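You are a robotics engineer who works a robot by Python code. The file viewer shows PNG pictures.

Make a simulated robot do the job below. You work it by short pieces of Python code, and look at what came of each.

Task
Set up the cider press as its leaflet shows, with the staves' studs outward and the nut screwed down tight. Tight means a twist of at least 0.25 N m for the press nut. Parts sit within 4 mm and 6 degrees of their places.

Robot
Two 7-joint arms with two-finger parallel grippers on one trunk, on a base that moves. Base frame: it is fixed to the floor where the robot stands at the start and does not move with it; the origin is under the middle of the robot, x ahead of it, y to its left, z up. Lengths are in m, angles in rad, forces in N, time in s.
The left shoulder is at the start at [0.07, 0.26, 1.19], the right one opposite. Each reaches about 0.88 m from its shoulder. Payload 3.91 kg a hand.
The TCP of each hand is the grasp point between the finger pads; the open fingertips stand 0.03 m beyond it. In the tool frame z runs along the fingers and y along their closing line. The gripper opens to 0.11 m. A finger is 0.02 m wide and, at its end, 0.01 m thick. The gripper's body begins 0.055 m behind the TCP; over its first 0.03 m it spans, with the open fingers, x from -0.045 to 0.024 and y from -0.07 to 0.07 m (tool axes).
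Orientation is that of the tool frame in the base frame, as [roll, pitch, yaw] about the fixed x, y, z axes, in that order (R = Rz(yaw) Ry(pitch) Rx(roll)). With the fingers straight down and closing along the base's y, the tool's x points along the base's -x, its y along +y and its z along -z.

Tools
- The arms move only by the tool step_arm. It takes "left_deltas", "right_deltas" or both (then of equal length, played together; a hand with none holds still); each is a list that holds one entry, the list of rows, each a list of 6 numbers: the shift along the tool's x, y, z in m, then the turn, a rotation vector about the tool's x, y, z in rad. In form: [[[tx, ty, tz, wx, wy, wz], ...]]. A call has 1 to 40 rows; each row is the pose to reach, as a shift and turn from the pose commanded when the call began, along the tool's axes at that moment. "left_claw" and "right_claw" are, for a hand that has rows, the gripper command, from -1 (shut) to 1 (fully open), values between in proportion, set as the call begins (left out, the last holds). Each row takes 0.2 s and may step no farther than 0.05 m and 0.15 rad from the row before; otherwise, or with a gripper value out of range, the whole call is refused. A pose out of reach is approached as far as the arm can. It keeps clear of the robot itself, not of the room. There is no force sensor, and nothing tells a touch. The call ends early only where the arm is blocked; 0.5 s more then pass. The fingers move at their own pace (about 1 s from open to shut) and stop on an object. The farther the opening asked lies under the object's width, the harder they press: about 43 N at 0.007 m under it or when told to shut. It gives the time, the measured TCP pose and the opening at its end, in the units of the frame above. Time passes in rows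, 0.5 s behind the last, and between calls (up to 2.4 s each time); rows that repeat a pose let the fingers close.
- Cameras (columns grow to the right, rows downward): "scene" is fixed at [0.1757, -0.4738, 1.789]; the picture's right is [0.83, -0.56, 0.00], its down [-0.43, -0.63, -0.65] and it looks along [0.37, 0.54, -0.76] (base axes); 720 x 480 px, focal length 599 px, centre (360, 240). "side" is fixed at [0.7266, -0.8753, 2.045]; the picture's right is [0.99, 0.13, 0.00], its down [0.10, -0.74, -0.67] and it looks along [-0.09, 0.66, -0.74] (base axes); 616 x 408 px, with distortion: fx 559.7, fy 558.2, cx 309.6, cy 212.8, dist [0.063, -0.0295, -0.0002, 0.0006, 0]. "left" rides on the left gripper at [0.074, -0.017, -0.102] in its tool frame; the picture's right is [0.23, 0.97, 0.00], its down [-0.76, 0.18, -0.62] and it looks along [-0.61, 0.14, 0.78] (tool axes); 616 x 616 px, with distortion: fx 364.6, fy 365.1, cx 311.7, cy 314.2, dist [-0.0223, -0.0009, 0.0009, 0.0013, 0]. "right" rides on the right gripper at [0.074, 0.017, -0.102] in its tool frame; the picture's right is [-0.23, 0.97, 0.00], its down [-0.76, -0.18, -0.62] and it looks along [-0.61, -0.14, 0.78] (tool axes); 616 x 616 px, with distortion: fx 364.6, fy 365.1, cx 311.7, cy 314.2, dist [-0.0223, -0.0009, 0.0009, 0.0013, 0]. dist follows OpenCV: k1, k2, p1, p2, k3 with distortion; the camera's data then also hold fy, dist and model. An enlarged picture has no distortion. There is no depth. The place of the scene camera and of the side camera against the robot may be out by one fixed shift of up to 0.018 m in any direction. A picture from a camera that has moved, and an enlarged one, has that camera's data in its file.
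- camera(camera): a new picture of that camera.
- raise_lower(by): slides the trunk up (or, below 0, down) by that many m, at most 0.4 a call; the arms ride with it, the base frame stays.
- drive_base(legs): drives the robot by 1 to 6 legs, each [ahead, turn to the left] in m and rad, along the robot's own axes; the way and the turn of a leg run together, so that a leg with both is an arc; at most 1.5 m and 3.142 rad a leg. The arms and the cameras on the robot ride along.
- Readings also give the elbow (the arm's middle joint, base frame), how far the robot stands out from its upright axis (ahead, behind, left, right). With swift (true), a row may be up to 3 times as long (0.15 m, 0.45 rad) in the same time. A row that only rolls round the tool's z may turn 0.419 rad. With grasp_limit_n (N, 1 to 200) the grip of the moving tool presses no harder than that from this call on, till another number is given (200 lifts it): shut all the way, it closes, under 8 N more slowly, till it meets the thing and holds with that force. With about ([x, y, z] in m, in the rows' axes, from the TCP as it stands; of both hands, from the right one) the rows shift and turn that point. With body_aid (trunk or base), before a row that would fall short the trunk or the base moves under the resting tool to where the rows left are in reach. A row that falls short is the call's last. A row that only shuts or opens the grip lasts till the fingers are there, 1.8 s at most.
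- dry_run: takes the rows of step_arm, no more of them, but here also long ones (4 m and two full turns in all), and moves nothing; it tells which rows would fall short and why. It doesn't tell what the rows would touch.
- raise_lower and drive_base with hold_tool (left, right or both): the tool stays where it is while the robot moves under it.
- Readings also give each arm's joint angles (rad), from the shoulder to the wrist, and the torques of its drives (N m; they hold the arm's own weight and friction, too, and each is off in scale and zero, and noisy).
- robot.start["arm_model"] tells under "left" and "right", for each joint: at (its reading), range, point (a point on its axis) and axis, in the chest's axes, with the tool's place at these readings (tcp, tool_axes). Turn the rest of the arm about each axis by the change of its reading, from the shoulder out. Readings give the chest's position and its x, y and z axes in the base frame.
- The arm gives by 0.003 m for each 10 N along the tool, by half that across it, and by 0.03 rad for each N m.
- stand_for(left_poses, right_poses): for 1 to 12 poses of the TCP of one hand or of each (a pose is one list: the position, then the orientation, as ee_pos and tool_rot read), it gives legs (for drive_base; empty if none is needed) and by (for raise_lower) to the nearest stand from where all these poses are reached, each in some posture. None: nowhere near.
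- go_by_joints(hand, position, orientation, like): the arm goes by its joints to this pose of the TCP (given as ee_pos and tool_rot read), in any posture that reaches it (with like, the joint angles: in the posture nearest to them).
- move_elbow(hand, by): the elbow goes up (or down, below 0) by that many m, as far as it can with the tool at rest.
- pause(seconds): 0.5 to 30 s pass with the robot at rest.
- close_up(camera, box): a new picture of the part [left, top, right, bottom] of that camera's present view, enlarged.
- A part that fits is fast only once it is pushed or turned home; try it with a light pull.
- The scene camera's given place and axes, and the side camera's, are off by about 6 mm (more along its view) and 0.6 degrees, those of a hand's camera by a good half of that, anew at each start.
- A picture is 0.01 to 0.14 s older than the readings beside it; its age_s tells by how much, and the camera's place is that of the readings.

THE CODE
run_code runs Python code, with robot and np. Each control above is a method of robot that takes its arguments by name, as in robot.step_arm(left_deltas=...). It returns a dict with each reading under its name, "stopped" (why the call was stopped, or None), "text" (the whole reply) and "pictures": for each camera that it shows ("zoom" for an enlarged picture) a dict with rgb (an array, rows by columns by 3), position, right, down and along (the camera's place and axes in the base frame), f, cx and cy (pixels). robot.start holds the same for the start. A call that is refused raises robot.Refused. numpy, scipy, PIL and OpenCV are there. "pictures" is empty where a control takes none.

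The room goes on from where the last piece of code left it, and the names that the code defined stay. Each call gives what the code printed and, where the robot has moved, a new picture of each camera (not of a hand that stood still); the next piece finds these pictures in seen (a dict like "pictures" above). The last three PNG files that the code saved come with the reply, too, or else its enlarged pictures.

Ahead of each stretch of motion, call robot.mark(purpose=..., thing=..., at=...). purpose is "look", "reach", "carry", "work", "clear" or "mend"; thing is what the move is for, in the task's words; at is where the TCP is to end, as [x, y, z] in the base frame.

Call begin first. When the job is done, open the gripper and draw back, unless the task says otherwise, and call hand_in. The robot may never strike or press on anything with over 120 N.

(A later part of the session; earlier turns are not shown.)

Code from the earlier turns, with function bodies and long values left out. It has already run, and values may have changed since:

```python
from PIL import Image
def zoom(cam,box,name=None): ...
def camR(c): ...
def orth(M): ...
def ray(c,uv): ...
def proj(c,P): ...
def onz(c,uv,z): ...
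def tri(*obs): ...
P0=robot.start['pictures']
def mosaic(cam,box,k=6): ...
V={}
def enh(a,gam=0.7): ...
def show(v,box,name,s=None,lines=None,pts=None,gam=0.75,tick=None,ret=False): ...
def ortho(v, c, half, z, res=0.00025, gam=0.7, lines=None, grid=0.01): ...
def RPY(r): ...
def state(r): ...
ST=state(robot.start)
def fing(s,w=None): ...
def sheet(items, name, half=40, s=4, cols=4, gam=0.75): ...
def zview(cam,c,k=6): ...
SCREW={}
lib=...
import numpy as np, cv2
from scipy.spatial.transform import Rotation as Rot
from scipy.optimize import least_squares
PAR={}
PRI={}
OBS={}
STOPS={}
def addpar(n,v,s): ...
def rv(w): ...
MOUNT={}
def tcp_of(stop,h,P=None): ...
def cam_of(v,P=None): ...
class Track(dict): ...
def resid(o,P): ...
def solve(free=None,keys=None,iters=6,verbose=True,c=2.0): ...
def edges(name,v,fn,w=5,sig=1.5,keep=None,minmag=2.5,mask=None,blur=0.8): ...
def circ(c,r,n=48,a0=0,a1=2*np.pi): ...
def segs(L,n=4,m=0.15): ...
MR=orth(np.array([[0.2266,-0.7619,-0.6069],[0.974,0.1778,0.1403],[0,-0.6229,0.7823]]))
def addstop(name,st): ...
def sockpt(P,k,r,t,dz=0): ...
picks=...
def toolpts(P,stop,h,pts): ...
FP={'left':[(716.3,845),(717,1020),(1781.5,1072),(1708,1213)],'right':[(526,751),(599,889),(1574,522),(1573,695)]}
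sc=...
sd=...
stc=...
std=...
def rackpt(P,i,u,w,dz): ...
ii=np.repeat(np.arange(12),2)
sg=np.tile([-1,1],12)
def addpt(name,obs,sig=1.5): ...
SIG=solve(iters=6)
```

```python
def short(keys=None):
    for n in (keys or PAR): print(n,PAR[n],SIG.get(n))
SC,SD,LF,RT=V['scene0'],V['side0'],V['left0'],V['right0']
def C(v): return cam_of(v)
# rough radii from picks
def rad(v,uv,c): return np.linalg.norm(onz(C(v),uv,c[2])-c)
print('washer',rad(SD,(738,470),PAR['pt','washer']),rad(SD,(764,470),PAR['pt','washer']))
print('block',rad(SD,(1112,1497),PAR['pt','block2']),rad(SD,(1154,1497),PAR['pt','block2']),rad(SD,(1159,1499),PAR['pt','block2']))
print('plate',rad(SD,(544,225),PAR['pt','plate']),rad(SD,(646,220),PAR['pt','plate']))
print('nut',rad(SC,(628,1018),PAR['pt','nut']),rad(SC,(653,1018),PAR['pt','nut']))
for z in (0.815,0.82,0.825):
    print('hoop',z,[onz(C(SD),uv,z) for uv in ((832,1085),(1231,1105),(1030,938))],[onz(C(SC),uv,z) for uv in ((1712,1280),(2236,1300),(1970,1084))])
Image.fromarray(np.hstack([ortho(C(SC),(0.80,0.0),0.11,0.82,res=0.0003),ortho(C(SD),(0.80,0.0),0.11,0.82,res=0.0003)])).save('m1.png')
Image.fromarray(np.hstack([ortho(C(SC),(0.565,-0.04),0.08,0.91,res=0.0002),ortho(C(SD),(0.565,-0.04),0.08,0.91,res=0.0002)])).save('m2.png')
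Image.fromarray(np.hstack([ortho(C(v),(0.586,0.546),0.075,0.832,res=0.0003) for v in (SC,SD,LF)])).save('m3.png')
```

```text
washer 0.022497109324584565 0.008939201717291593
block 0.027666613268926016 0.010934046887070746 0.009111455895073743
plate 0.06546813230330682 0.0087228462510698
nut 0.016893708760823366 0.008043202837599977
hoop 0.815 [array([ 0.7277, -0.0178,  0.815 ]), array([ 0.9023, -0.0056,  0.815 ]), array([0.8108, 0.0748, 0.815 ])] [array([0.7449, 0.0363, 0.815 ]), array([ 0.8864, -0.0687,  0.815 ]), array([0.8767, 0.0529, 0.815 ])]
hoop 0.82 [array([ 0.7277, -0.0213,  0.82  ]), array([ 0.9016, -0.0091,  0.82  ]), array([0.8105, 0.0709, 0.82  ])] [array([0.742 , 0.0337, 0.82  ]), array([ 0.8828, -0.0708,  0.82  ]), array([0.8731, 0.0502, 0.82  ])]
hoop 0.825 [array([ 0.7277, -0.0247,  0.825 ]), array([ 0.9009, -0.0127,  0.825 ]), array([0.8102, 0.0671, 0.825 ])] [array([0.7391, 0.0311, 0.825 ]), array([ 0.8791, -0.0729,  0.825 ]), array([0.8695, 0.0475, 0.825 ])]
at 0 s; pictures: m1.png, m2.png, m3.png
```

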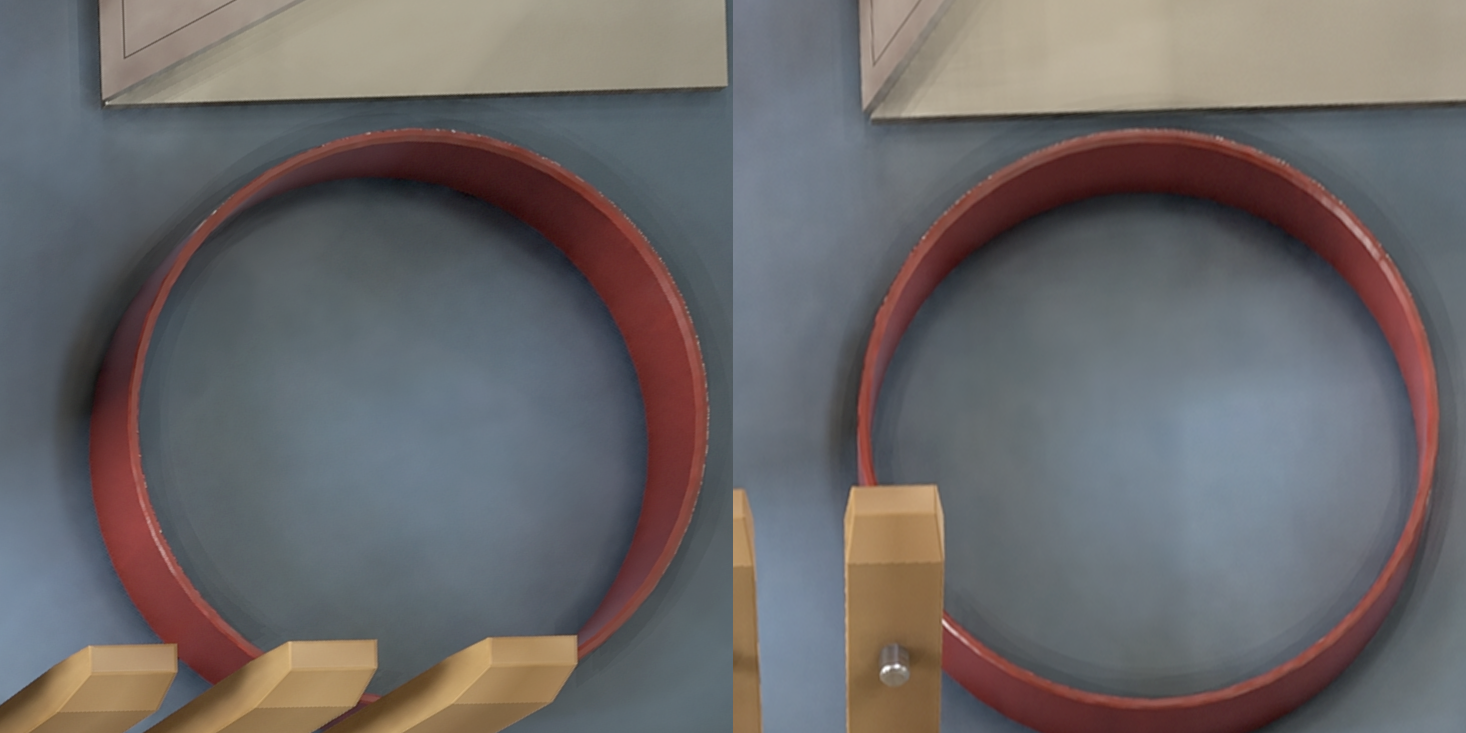

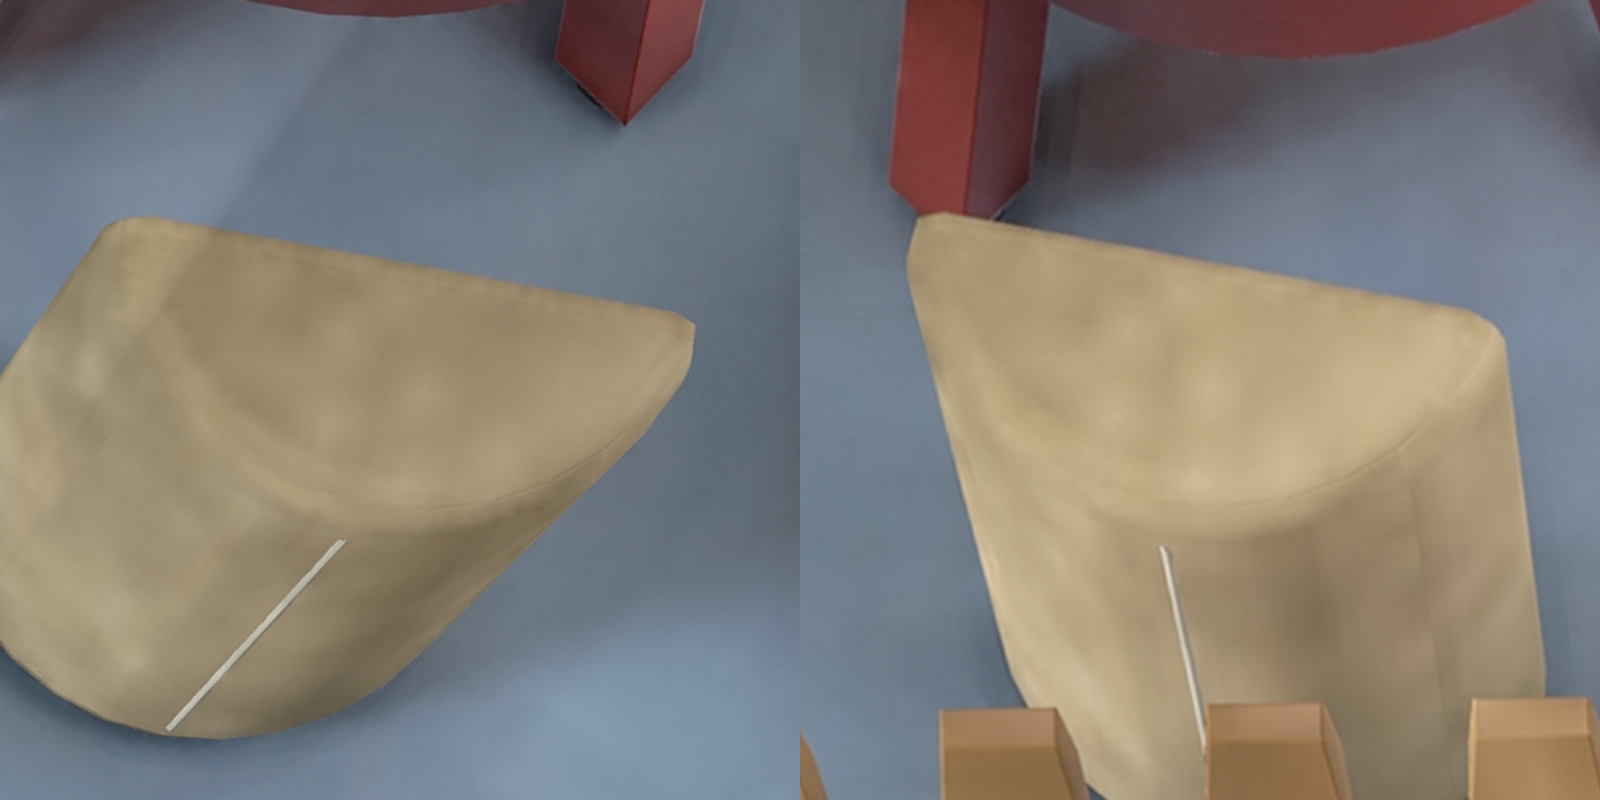

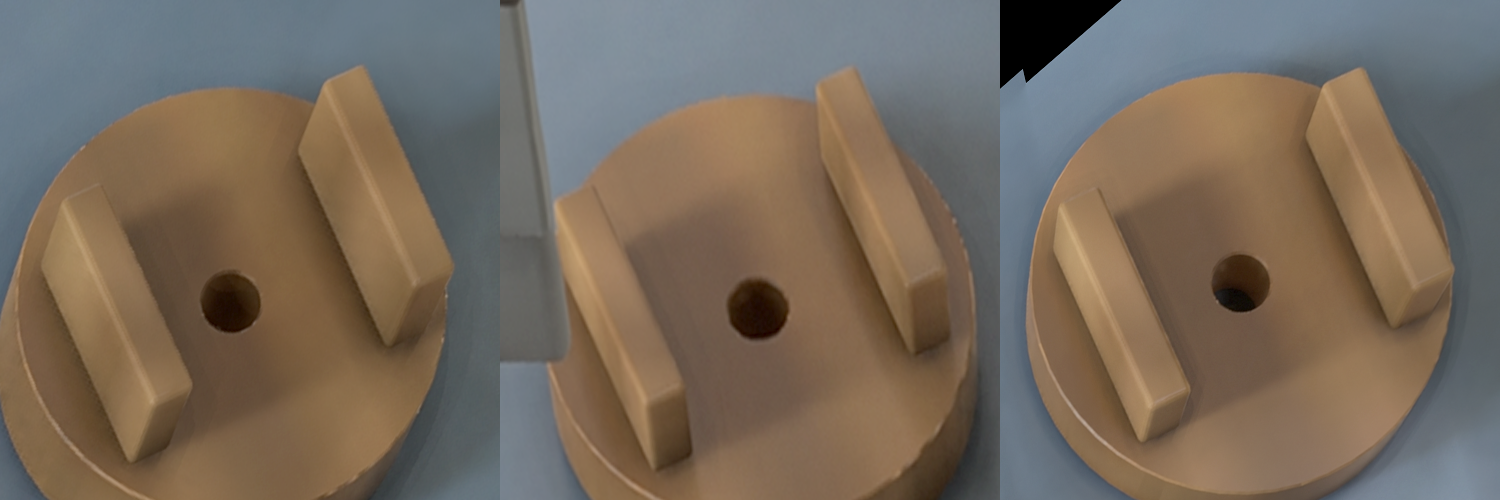

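```python
def plane_img(v,o,ex,ey,nx,ny,res,gam=0.7,grid=None):
    X,Y=np.meshgrid(np.arange(nx)*res,np.arange(ny)*res)
    W=np.array(o)+X.reshape(-1,1)*np.array(ex)+Y.reshape(-1,1)*np.array(ey)
    uv=proj(v,W).astype(np.float32).reshape(ny,nx,2)
    a=np.ascontiguousarray(enh(cv2.remap(v['rgb'],uv[...,0],uv[...,1],cv2.INTER_CUBIC),gam))
    if grid:
        st=int(round(grid/res)); a[::st,::4]=(0,255,0); a[::4,::st]=(0,255,0)
    return a
p,R=tcp_of(0,'right')
a=plane_img(C(RT),p+R@[0.0105,0.05,-0.06],R[:,1],R[:,2],400,1000,0.0001,grid=0.01)
p,R=tcp_of(0,'left')
b=plane_img(C(LF),p+R@[0.0105,-0.05,-0.06],-R[:,1],R[:,2],400,1000,0.0001,grid=0.01)
Image.fromarray(np.hstack([a,b])).save('m1.png')
Image.fromarray(np.vstack([ortho(C(v),(0.505,0.323),0.1,0.8305,res=0.0002)[300:700] for v in (SC,SD,LF)])).save('m2.png')
# vertical plane through the outer face of socket 9, and through the spindle
b=PAR['base']; ex=np.array([np.cos(b[3]),np.sin(b[3]),0]); ey=np.array([-ex[1],ex[0],0])
a1=plane_img(C(SC),np.array([b[0],b[1],0.92])+ey*(0.0665)-ex*0.03,ex,[0,0,-1],600,600,0.0001,grid=0.01)
a2=plane_img(C(SD),np.array([b[0],b[1],0.92])-ey*(0.0853)-ex*0.03,ex,[0,0,-1],600,600,0.0001,grid=0.01)
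Image.fromarray(np.hstack([a1,a2])).save('m3.png')
```

```text
at 0 s; pictures: m1.png, m2.png, m3.png
```

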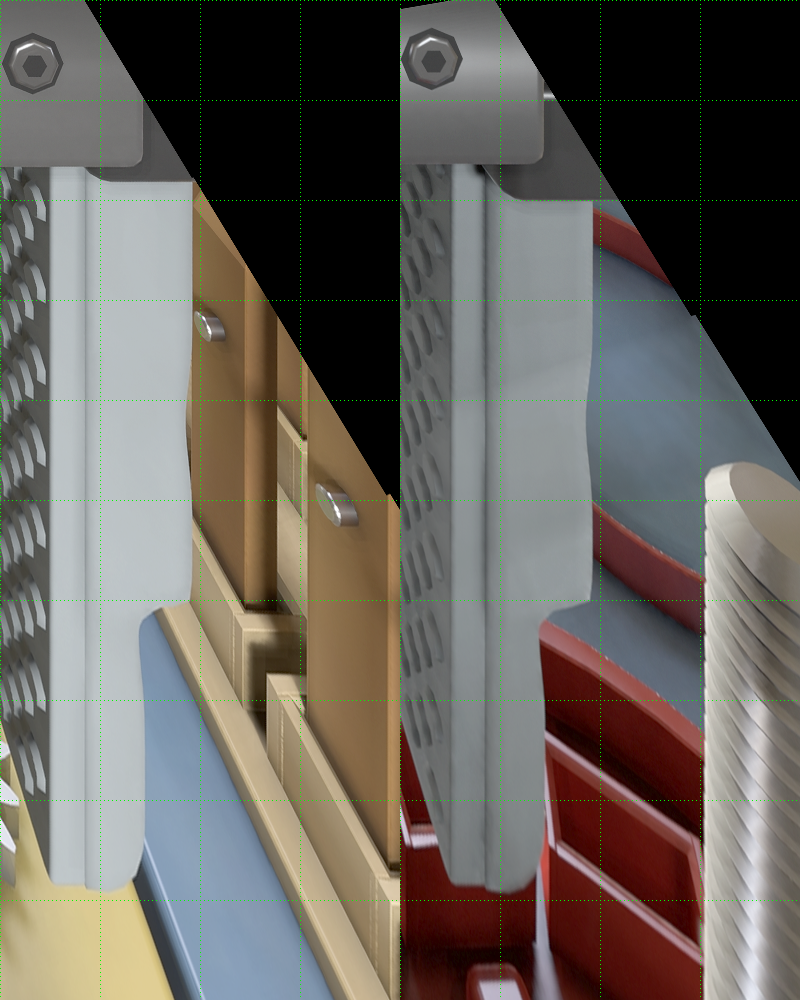

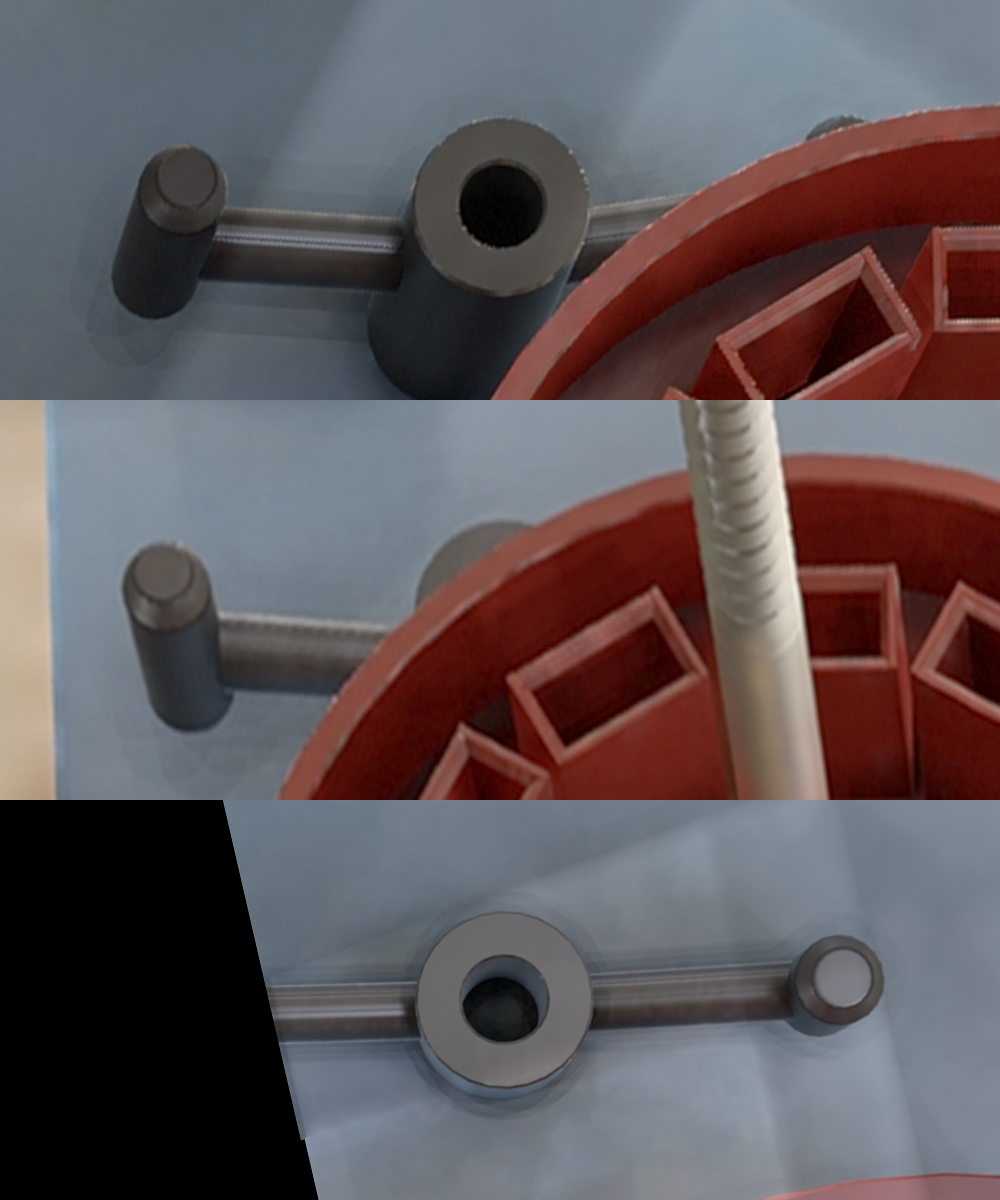

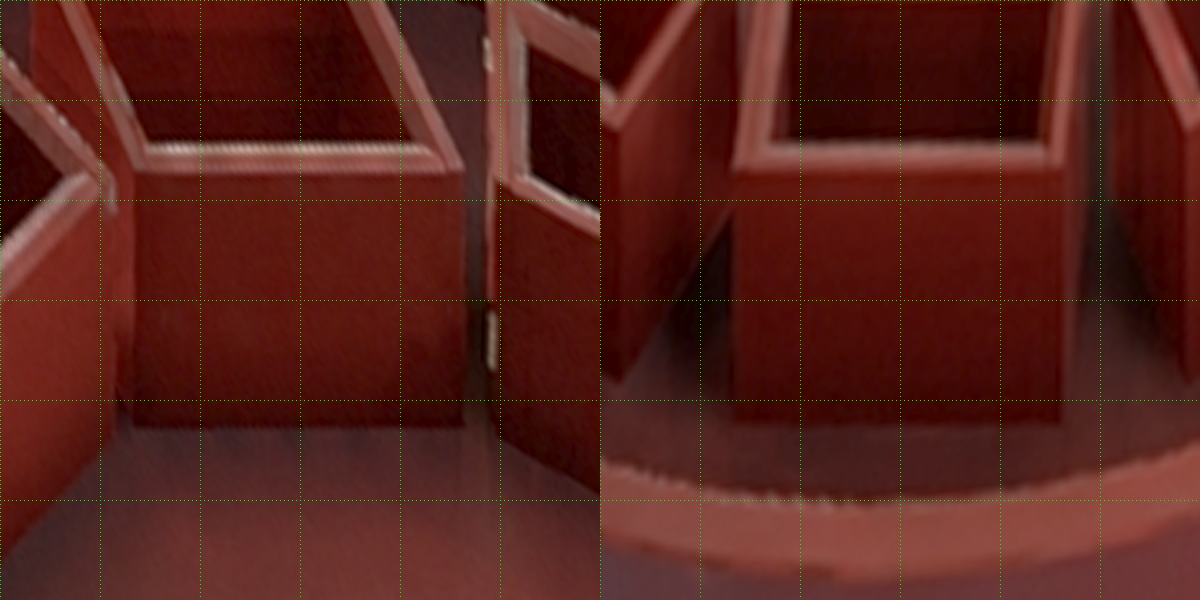

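```python
cs,cd=C(SC),C(SD)
print('line top',tri((cs,(1150+313,1300+320)),(cd,(424,880+132))))
lt=tri((cs,(1150+313,1300+320)),(cd,(424,880+132)))[0]
o,d=ray(cs,(1150+295,1300+480)); s=np.dot(lt[:2]-o[:2],d[:2])/np.dot(d[:2],d[:2]); print('line bottom',o+s*d)
print('leaflet top right',tri((cs,(2028,472)),(cd,(1266,546))))
print('leaflet bottom right',tri((cs,(1586,1218)),(cd,(856,880+33))))
print('leaflet bottom left',onz(cd,(891,303),0.803))
print('leaflet base right-back',tri((cs,(1978,984)),(cd,(1269,880+67))))
print('leaflet top left',tri((P0['scene'],(369.5,39)),(P0['side'],(415,96))))
print('table',onz(cd,(369,75),0.8),onz(cd,(1346,137),0.8),onz(cd,(18,880+722),0.8))
print('icecream leaflet corner',tri((cs,(2566,1988)),(cd,(940,880+843))), onz(cd,(1465,880+542),1.05))
V['scene0c']=mosaic('scene',[300,55,400,135]); V['scene0c'].update(stop=0,st=ST)
show(V['scene0c'],[0,0,720,480],'m1.png',s=1.6)
show(SD,[1000,0,1400,300],'m2.png',s=3)
show(LF,[1700,1300,2000,1606],'m3.png',s=3)
```

```text
line top (array([ 0.5564, -0.0646,  0.9031]), [0.0, 0.0])
line bottom [ 0.5567 -0.0649  0.8117]
leaflet top right (array([0.8811, 0.0942, 1.0634]), [0.0, 0.0])
leaflet bottom right (array([0.7309, 0.0859, 0.8062]), [0.3, 0.3])
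leaflet bottom left [0.7172 0.5102 0.803 ]
leaflet base right-back (array([0.9213, 0.0944, 0.8018]), [0.2, 0.2])
leaflet top left (array([0.8521, 0.4802, 1.081 ]), [6.1, 6.1])
table [0.3983 0.6724 0.8   ] [0.9679 0.6901 0.8   ] [ 0.4275 -0.2961  0.8   ]
icecream leaflet corner (array([ 0.7932, -0.3015,  0.8045]), [0.5, 0.5]) [ 0.947  -0.2881  1.05  ]
at 0 s; pictures: m1.png, m2.png, m3.png
```

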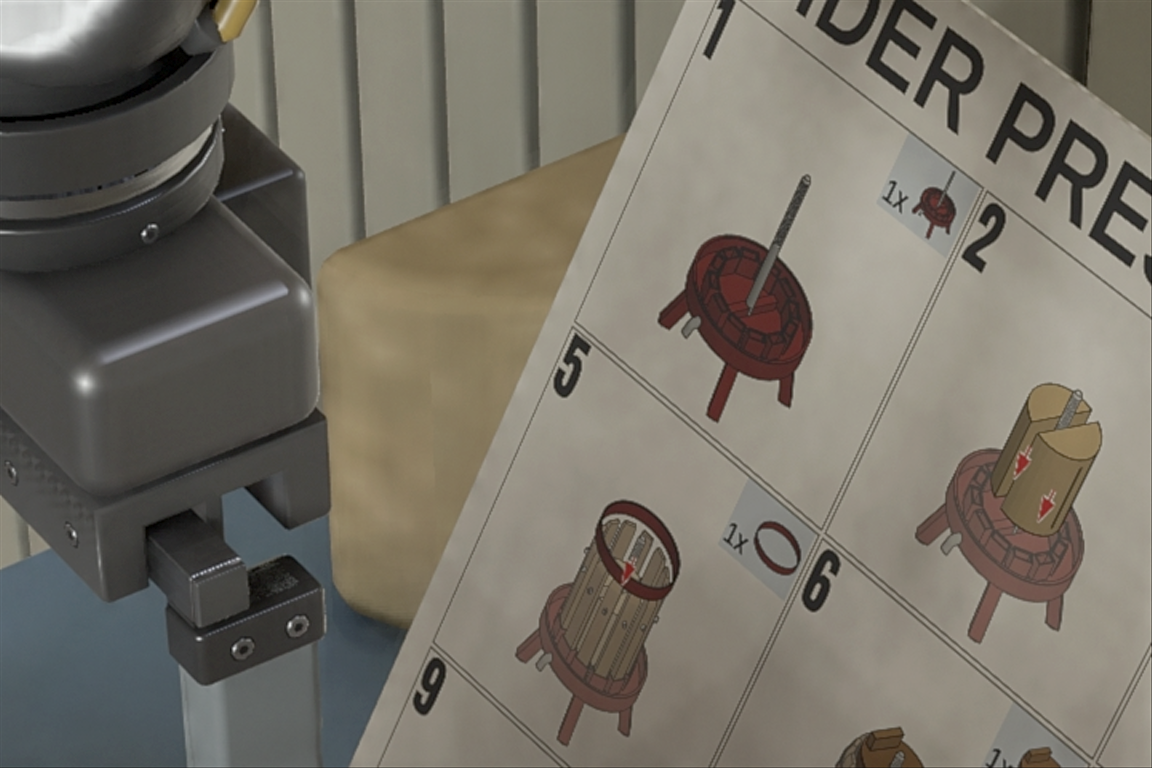

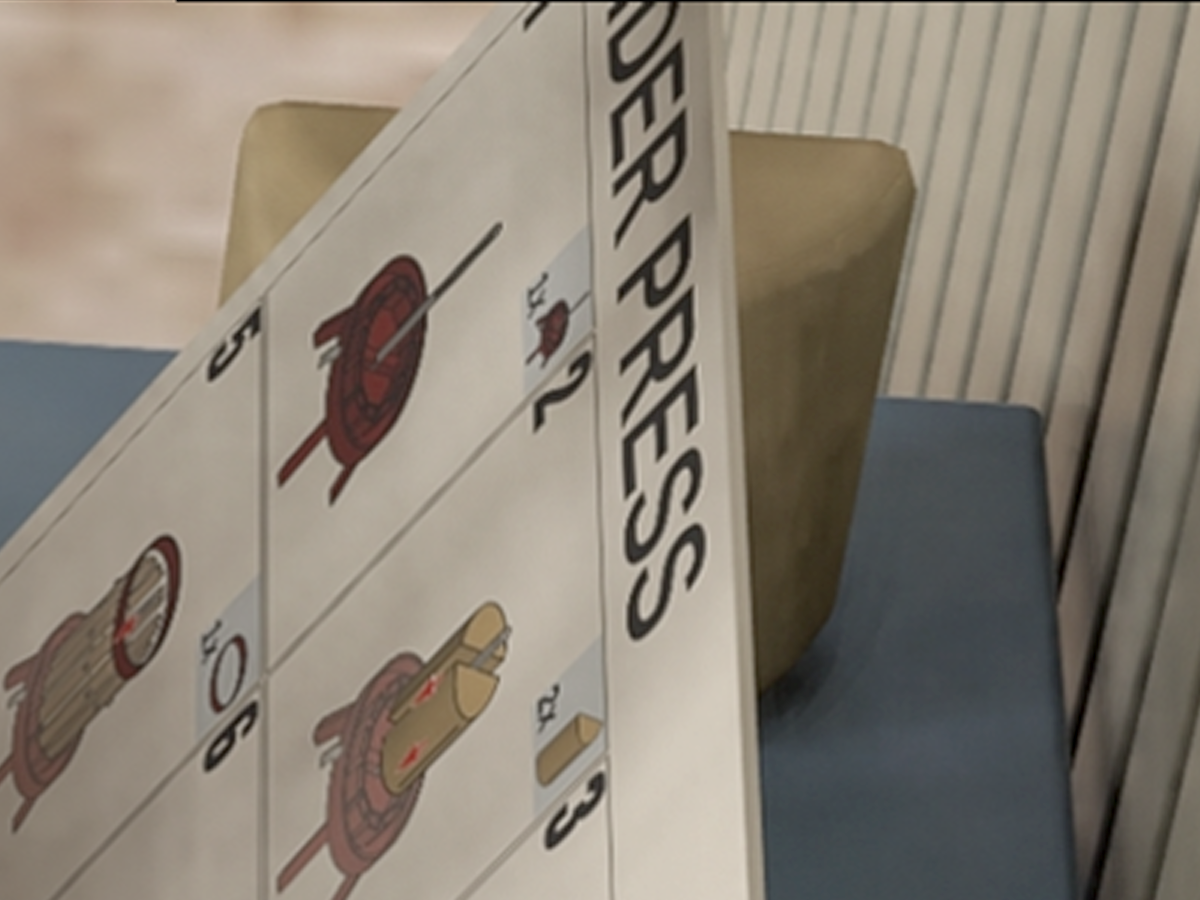

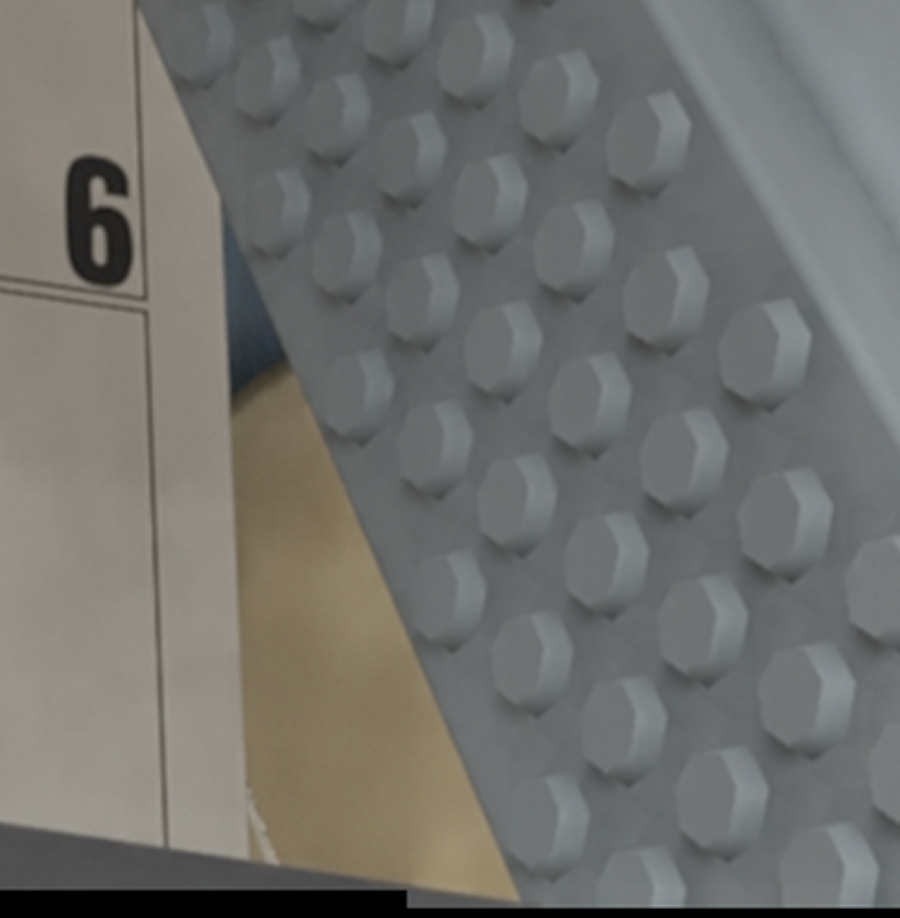

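```python
def cake_pts(shape,ch=None):
    Rc,d,H,ch_=shape; out=[]
    for z,ins in ((0,ch_),(ch_,0),(H-ch_,0),(H,ch_)):
        r=Rc-ins; dd=d+ins; a=np.arccos(dd/r); t=np.linspace(-a,a,17)
        out.append(np.stack([r*np.sin(t),-r*np.cos(t)+d,np.full(len(t),z)],1))
    return np.array(out)   # local: origin at the flat face's bottom centre, bulge to -y
def place(L,pose):
    c,s=np.cos(pose[3]),np.sin(pose[3]); return L@np.array([[c,s,0],[-s,c,0],[0,0,1]])+pose[:3]
def hulld(c,X,uv):
    q=proj(c,X.reshape(-1,3)); hi=cv2.convexHull(q.astype(np.float32),returnPoints=False).ravel(); h=q[hi]
    e=np.roll(h,-1,0)-h; n=np.stack([e[:,1],-e[:,0]],1); n/=np.linalg.norm(n,axis=1)[:,None]
    if ((h.mean(0)-h[0])@n[0])>0: n=-n
    return ((np.array(uv)[:,None]-h[None])*n[None]).sum(2).max(1)
def hullline(c,X):
    X=X.reshape(-1,3); hi=cv2.convexHull(proj(c,X).astype(np.float32),returnPoints=False).ravel(); return X[np.r_[hi,hi[0]]]
sil1s=np.array([(70,226),(200,180),(390,109),(412,103),(431,122),(434,160),(420,260),(402,370),(375,425),(320,470),(250,495),(190,498),(130,487),(80,458),(49,420),(50,330),(52,243)],float)+[1150,1300]
sil1d=np.array([(345,0),(450,24),(580,56),(600,68),(601,130),(601,200),(580,232),(530,259),(400,249),(343,183),(336,110),(328,25)],float)+[0,880]
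sil2s=np.array([(620,138),(500,186),(340,250),(319,275),(330,500),(335,585),(360,612),(400,628)],float)/1.6
sil2d=np.array([(280,101),(390,107),(735,130),(880,141),(907,152),(916,190),(880,380),(835,610),(765,690),(222,295),(243,135),(258,108)],float)/3+[1000,0]
sil2l=np.array([(235,412),(288,365)],float)/3+[1700,1300]
cc=C(V['scene0c']); cl=C(LF)
def f(x):
    sh=[x[0],x[1],x[2],x[3]]; L=cake_pts(sh)
    A=place(L,np.r_[x[4:6],0.8005,x[6]]); B=place(L,np.r_[x[7:9],0.8005,x[9]])
    apex=place(np.array([[0,-x[0]+x[1],0]]),np.r_[x[4:6],0.8,x[6]])[0]
    return np.r_[hulld(cs,A,sil1s),hulld(cd,A,sil1d),hulld(cc,B,sil2s),hulld(cd,B,sil2d),hulld(cl,B,sil2l),(apex[:2]-[0.5565,-0.0647])/0.0007]
r=least_squares(f,[0.062,0.009,0.11,0.004,0.566,-0.012,-0.185,0.87,0.62,0],x_scale=0.001,loss='soft_l1')
print(r.x,np.round(r.fun,1))
CAKE=r.x[:4]; CK1=np.r_[r.x[4:6],0.8005,r.x[6]]; CK2=np.r_[r.x[7:9],0.8005,r.x[9]]
A=place(cake_pts(CAKE),CK1);B=place(cake_pts(CAKE),CK2)
show(cs,[1150,1350,1650,1850],'m1.png',s=1.6,lines=[hullline(cs,A),A[3]])
show(cd,[1000,0,1400,300],'m2.png',s=2,lines=[hullline(cd,B),B[3]])
```

```text
code21:5: RuntimeWarning: invalid value encountered in arccos
  r=Rc-ins; dd=d+ins; a=np.arccos(dd/r); t=np.linspace(-a,a,17)
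[ 0.0626  0.0135  0.1187  0.0062  0.5661 -0.0161 -0.1695  0.8666  0.6187  0.0095] [ 6.2  3.   1.9 -0.3 -1.   0.6  2.4  2.1  0.4 -2.9 -2.6 -1.7  1.4  0.4 -0.6 -0.2 -0.8 -1.3  0.6  0.7 -2.2 -0.9 -0.6  1.2  0.2  1.5  2.3  0.4  0.4
  0.3 -0.2  0.2  0.2  0.8  0.4  3.2  2.9 -1.2 -1.  -0.  -0.1 -1.7 -0.3  0.3  0.9 -0.5 -1.9 -1.7 -3.  -5.8 -3.8  1.9  0.3]
at 0 s; pictures: m1.png, m2.png
```

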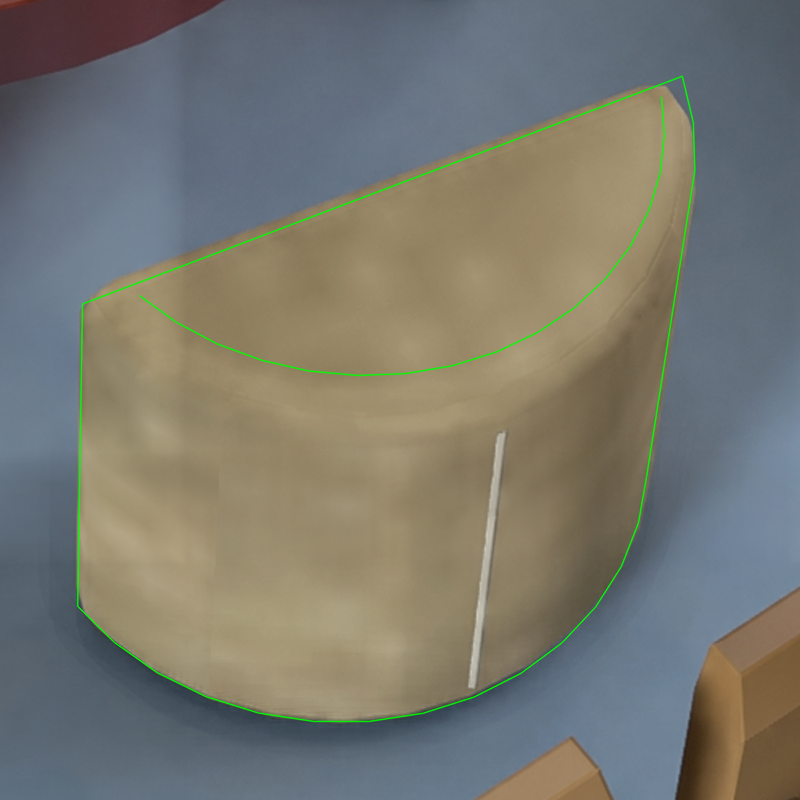

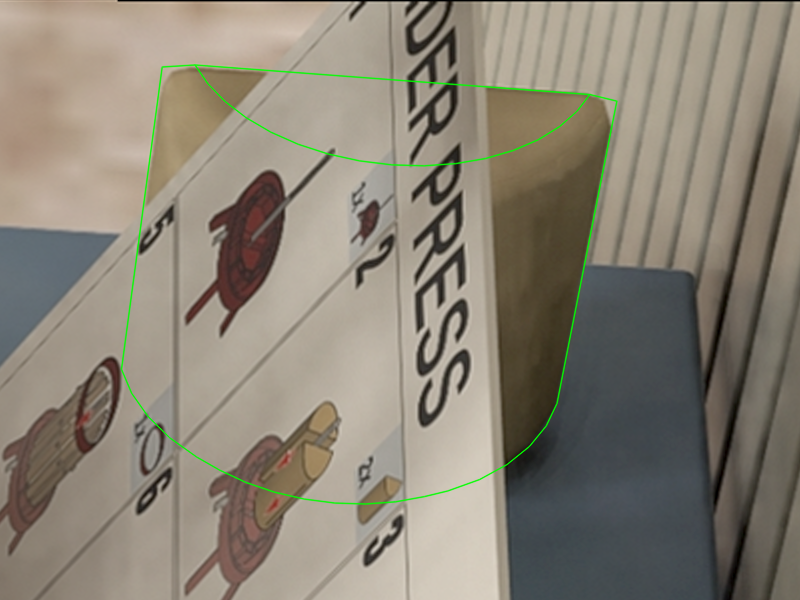

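```python
def cake_pts(shape):
    Rc,d,H,hc,i1,i2=shape; out=[]
    for z,ins,in2 in ((0,i1,i2),(hc,0,0),(H-hc,0,0),(H,i1,i2)):
        r=Rc-ins; dd=d+in2; a=np.arccos(np.clip(dd/r,-1,1)); t=np.linspace(-a,a,17)
        out.append(np.stack([r*np.sin(t),-r*np.cos(t)+d,np.full(len(t),z)],1))
    return np.array(out)
def f(x):
    L=cake_pts(x[:6])
    A=place(L,np.r_[x[6:8],0.8005,x[8]]); B=place(L,np.r_[x[9:11],0.8005,x[11]])
    apex=place(np.array([[0,-x[0]+x[1],0]]),np.r_[x[6:8],0.8,x[8]])[0]
    return np.r_[hulld(cs,A,sil1s),hulld(cd,A,sil1d),0.5*hulld(cc,B,sil2s),0.5*hulld(cd,B,sil2d),0.5*hulld(cl,B,sil2l),(apex[:2]-[0.5565,-0.0647])/0.0007,(x[2]-0.114)/0.0005]
r=least_squares(f,[0.062,0.009,0.114,0.007,0.004,0.002,0.566,-0.012,-0.185,0.8666,0.62,0],x_scale=0.001,loss='soft_l1')
print(r.x,np.round(r.fun,1))
CAKE=r.x[:6]; CK1=np.r_[r.x[6:8],0.8005,r.x[8]]; CK2=np.r_[r.x[9:11],0.8005,r.x[11]]
A=place(cake_pts(CAKE),CK1);B=place(cake_pts(CAKE),CK2)
show(cs,[1150,1350,1650,1850],'m1.png',s=1.6,lines=[hullline(cs,A),A[3]])
# rib
Image.fromarray(np.vstack([ortho(C(v),PAR['base'][:2],0.07,0.8895,res=0.00014)[330:670] for v in (SC,SD,LF)])).save('m2.png')
def Rtool(yaw=0,tilt=0,roll=0):
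    # fingers down, closing along y; yaw about z; tilt>0: fingers point forward (+x) before the yaw
    return Rot.from_euler('z',yaw).as_matrix()@Rot.from_euler('x',roll).as_matrix()@Rot.from_euler('y',-tilt).as_matrix()@np.diag([-1.,1,-1])
def pose6(p,R): return [float(x) for x in p]+[float(x) for x in Rot.from_matrix(R).as_euler('xyz')]
for tilt in (0,0.5,0.7,0.9):
    r=robot.stand_for(left_poses=[pose6([0.85,0.595,0.91],Rtool(0,tilt))]); print(tilt,r['text'])
r=robot.stand_for(right_poses=[pose6([0.882,-0.2035,0.835],Rtool(0,0))]); print(r['text'])
r=robot.stand_for(right_poses=[pose6([0.73,-0.016,0.84],Rtool(np.pi/2,0))]); print(r['text'])
```

```text
[ 0.0636  0.016   0.1138  0.0059  0.0054 -0.0011  0.566  -0.0172 -0.1822  0.8664  0.6181  0.0145] [ 1.7  0.1  1.4 -0.5 -0.3  0.   0.7  1.2  0.6 -2.2 -1.7 -1.1  1.6 -0.2 -1.  -0.5  2.9 -4.5 -1.4  0.1  1.3 -0.7 -0.4 -0.3 -0.1  2.2  2.4  0.2  0.2
 -0.4 -0.5 -0.7  0.7  0.4  0.2  0.6  0.8 -0.8 -0.5 -0.2 -0.3  0.1 -0.4 -0.1  0.1 -0.1 -1.4 -1.3 -0.3 -2.7 -2.1  1.3  1.1 -0.3]
0 legs: [[0.0, 0.244], [0.3092, 0.0], [0.0, -0.244]]
by: 0.0
0.5 legs: [[0.0, 0.321], [0.2372, 0.0], [0.0, -0.321]]
by: 0.0
0.7 legs: [[0.0, 0.321], [0.2372, 0.0], [0.0, -0.321]]
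by: 0.0
0.9 legs: [[0.0, 0.785], [0.2121, 0.0], [0.0, -0.785]]
by: 0.0
legs: [[0.0, 0.244], [0.3092, 0.0], [0.0, -0.244]]
by: 0.0
legs: [[0.0, 0.785], [0.2121, 0.0], [0.0, -0.785]]
by: 0.0
at 0 s; pictures: scene, side, m1.png, m2.png
```

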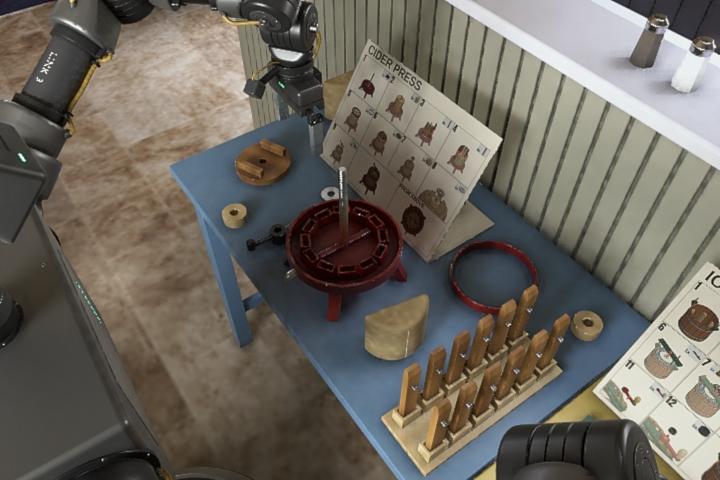

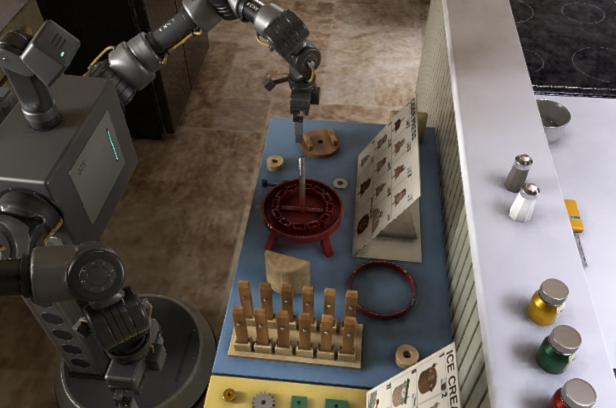

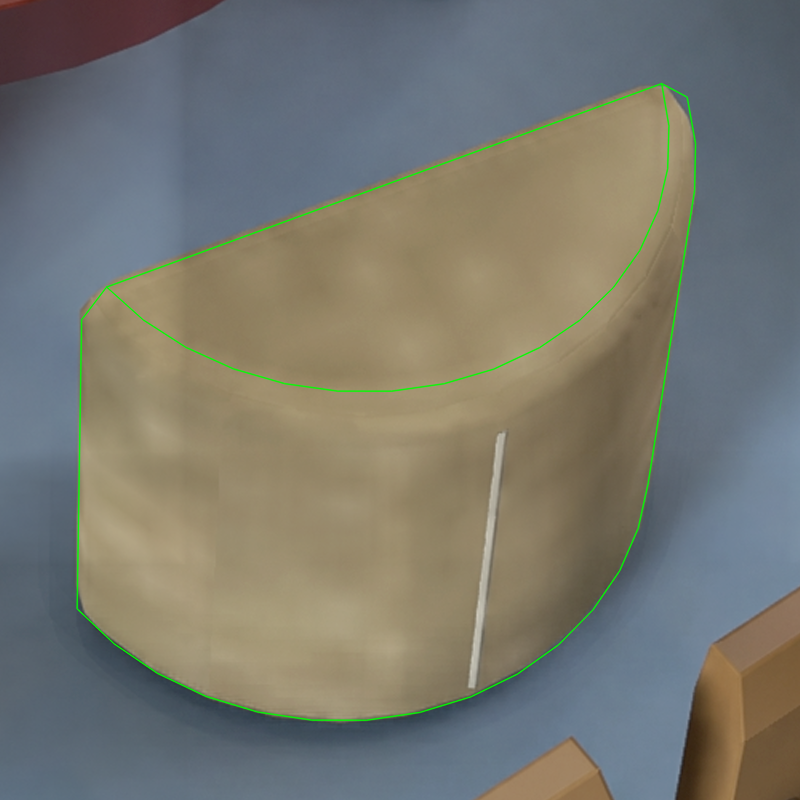

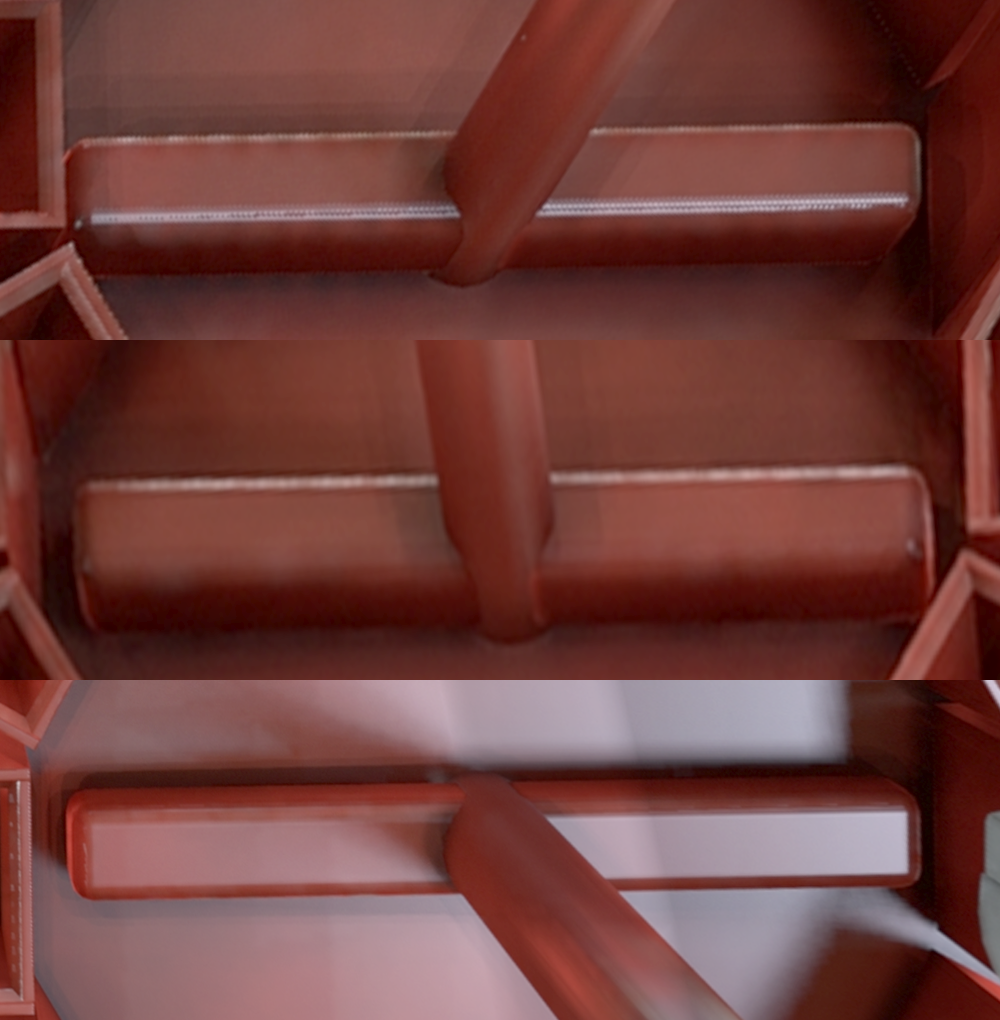

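```python
z1=zoom('side',[0,0,300,408],'m1.png')
z2=zoom('scene',[0,100,400,480],'m2.png')
z3=zview('scene',(370,45)); z4=zview('side',(412,95)); z3['stop']=z4['stop']=0
Image.fromarray(np.vstack([z3['rgb'][:,:616],z4['rgb']])).save('m3.png')
```

```text
at 0 s; pictures: m1.png, m2.png, m3.png
```

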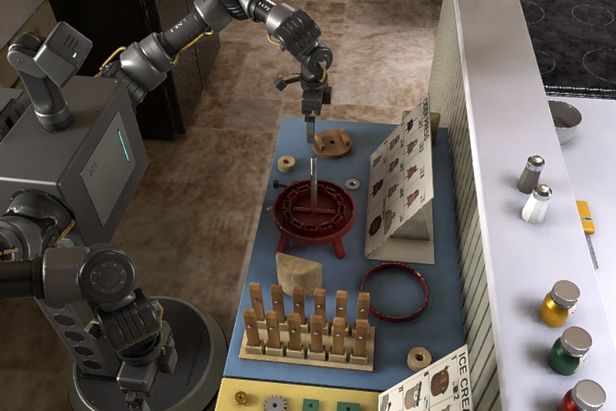

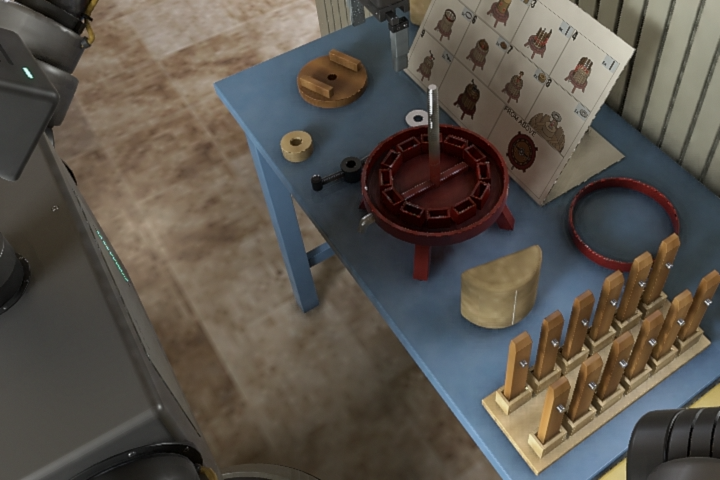

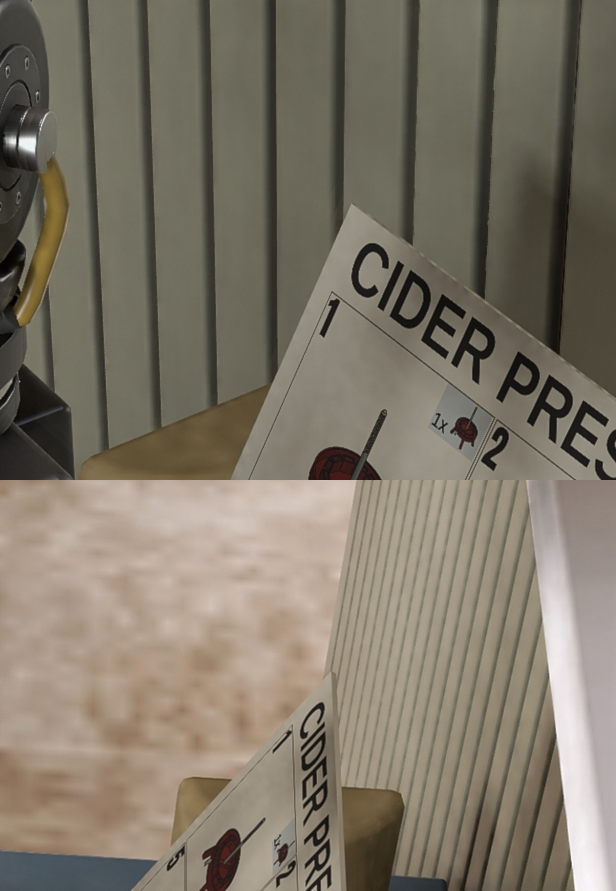

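```python
print('leaflet TL',tri((C(z3),(352,205)),(C(z4),(331,671-480))))
def raw(cam,pics=None):
    v=dict((pics or P0)[cam]); v['cam']=cam; v['cx']-=0.5; v['cy']-=0.5; v['position']=np.array(v['position']); return v
rs,rd=C(raw('scene')),C(raw('side'))
print('left leg foot',onz(rs,(241,346),0),onz(rs,(252,340),0))
print('base disc',[onz(rd,uv,0.25) for uv in ((213,365),(150,295))])
print('chest corner',tri((rs,(122,386)),(rd,(42,190))))
print('counter edge', [onz(rd,(458,130),z) for z in (1.15,1.25)], [onz(rs,(600,110),z) for z in (1.15,1.25)])
print('wall foot',onz(cs,(2600,1360),0.8))
print('right leg',onz(C(RT),(1200,30),0.0))
AM=robot.start['arm_model']
def fk(h,q,full=False):
    m=AM[h]; R=np.eye(3); t=np.zeros(3); axs=[];pts=[]
    for i in range(7):
        a=np.array(m['axis'][i]); a=a/np.linalg.norm(a); p=np.array(m['point'][i])
        axs.append(R@a); pts.append(R@p+t)
        Ri=rv(a*(q[i]-m['at'][i])); t=R@(p-Ri@p)+t; R=R@Ri
    P=R@np.array(m['tcp'])+t; Rt=R@orth(np.array(m['tool_axes']).T)
    return (P,Rt,np.array(axs),np.array(pts)) if full else (P,Rt)
LIM=np.array(AM['left']['range'])
def ik(h,p,R,q0,chest,it=60,center=0.02):
    # chest=(x,y,z,heading)
    Rc=Rot.from_euler('z',chest[3]).as_matrix(); p=Rc.T@(np.array(p)-chest[:3]); R=Rc.T@R
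    q=np.array(q0,float); mid=LIM.mean(1); hw=(LIM[:,1]-LIM[:,0])/2
    for k in range(it):
        P,Rt,ax,pt=fk(h,q,True); e=np.r_[p-P,0.3*cv2.Rodrigues(R@Rt.T)[0].ravel()]
        J=np.vstack([np.cross(ax,P-pt).T,0.3*ax.T]); u=(q-mid)/hw
        if np.linalg.norm(e)<1e-5 and k>5 and center==0: break
        Wd=np.ones(7)
        for rep in range(3):
            Jw=J*Wd; Ji=Jw.T@np.linalg.inv(Jw@Jw.T+1e-4*np.eye(6)); dq=Wd*(Ji@e)
            if center and k<it-8: dq+=Wd*((np.eye(7)-Ji@Jw)@(-center*5*u**5))
            bad=((q+dq>LIM[:,1])&(dq>0)&(q>LIM[:,1]-1e-6))|((q+dq<LIM[:,0])&(dq<0)&(q<LIM[:,0]+1e-6))
            if not bad.any(): break
            Wd[bad]=0
        dq*=min(1,0.3/(np.abs(dq).max()+1e-9)); q=np.clip(q+dq,LIM[:,0],LIM[:,1])
    P,Rt=fk(h,q); err=np.linalg.norm(p-P)+0.3*np.linalg.norm(cv2.Rodrigues(R@Rt.T)[0])
    return q,err
def margin(q): return np.minimum(q-LIM[:,0],LIM[:,1]-q)
for h in AM:
    P,Rt,ax,pt=fk(h,np.zeros(7),True); print(h,P,'\n',Rt,'\n',np.hstack([ax,pt]))
```

```text
leaflet TL (array([0.8664, 0.5123, 1.0632]), [0.1, 0.1])
left leg foot [0.4309 0.6177 0.    ] [0.4727 0.6178 0.    ]
base disc [array([ 0.2901, -0.0173,  0.25  ]), array([-0.0161,  0.2326,  0.25  ])]
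chest corner (array([ 0.1356, -0.1694,  1.2811]), [24.3, 24.3])
counter edge [array([0.9595, 0.2463, 1.15  ]), array([0.9341, 0.1212, 1.25  ])] [array([ 0.9864, -0.0114,  1.15  ]), array([ 0.8592, -0.0839,  1.25  ])]
wall foot [ 0.9814 -0.1494  0.8   ]
right leg [ 0.4836 -0.3599  0.    ]
left [ 0.07    0.2601 -0.878 ] 
 [[-1.      0.0001  0.0002]
 [ 0.0001  1.     -0.0001]
 [-0.0002 -0.0001 -1.    ]] 
 [[ 0.     -1.      0.0001  0.0698  0.1879  0.0001]
 [ 1.      0.      0.0002  0.0698  0.2602  0.0001]
 [-0.0002  0.0001  1.      0.0698  0.2603 -0.1134]
 [-0.     -1.      0.0001  0.1009  0.2603 -0.3784]
 [ 1.     -0.      0.0002  0.07    0.2602 -0.6105]
 [-0.0001 -1.      0.0001  0.07    0.2601 -0.688 ]
 [-0.0002  0.0001  1.      0.07    0.2601 -0.743 ]]
right [ 0.0699 -0.2602 -0.8779] 
 [[-1.     -0.0001  0.0001]
 [-0.0001  1.     -0.0001]
 [-0.0001 -0.0001 -1.    ]] 
 [[ 0.     -1.      0.0001  0.0698 -0.1877  0.0001]
 [-1.     -0.     -0.0001  0.0698 -0.2601  0.0001]
 [ 0.0001 -0.0001 -1.      0.0698 -0.2601 -0.1134]
 [ 0.     -1.      0.0001  0.1009 -0.2602 -0.3783]
 [-1.     -0.0001 -0.0001  0.0699 -0.2602 -0.6104]
 [ 0.     -1.      0.0001  0.0699 -0.2602 -0.6879]
 [ 0.0001 -0.0001 -1.      0.0699 -0.2602 -0.7429]]
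at 0 s; pictures: none, as the robot has not moved
```

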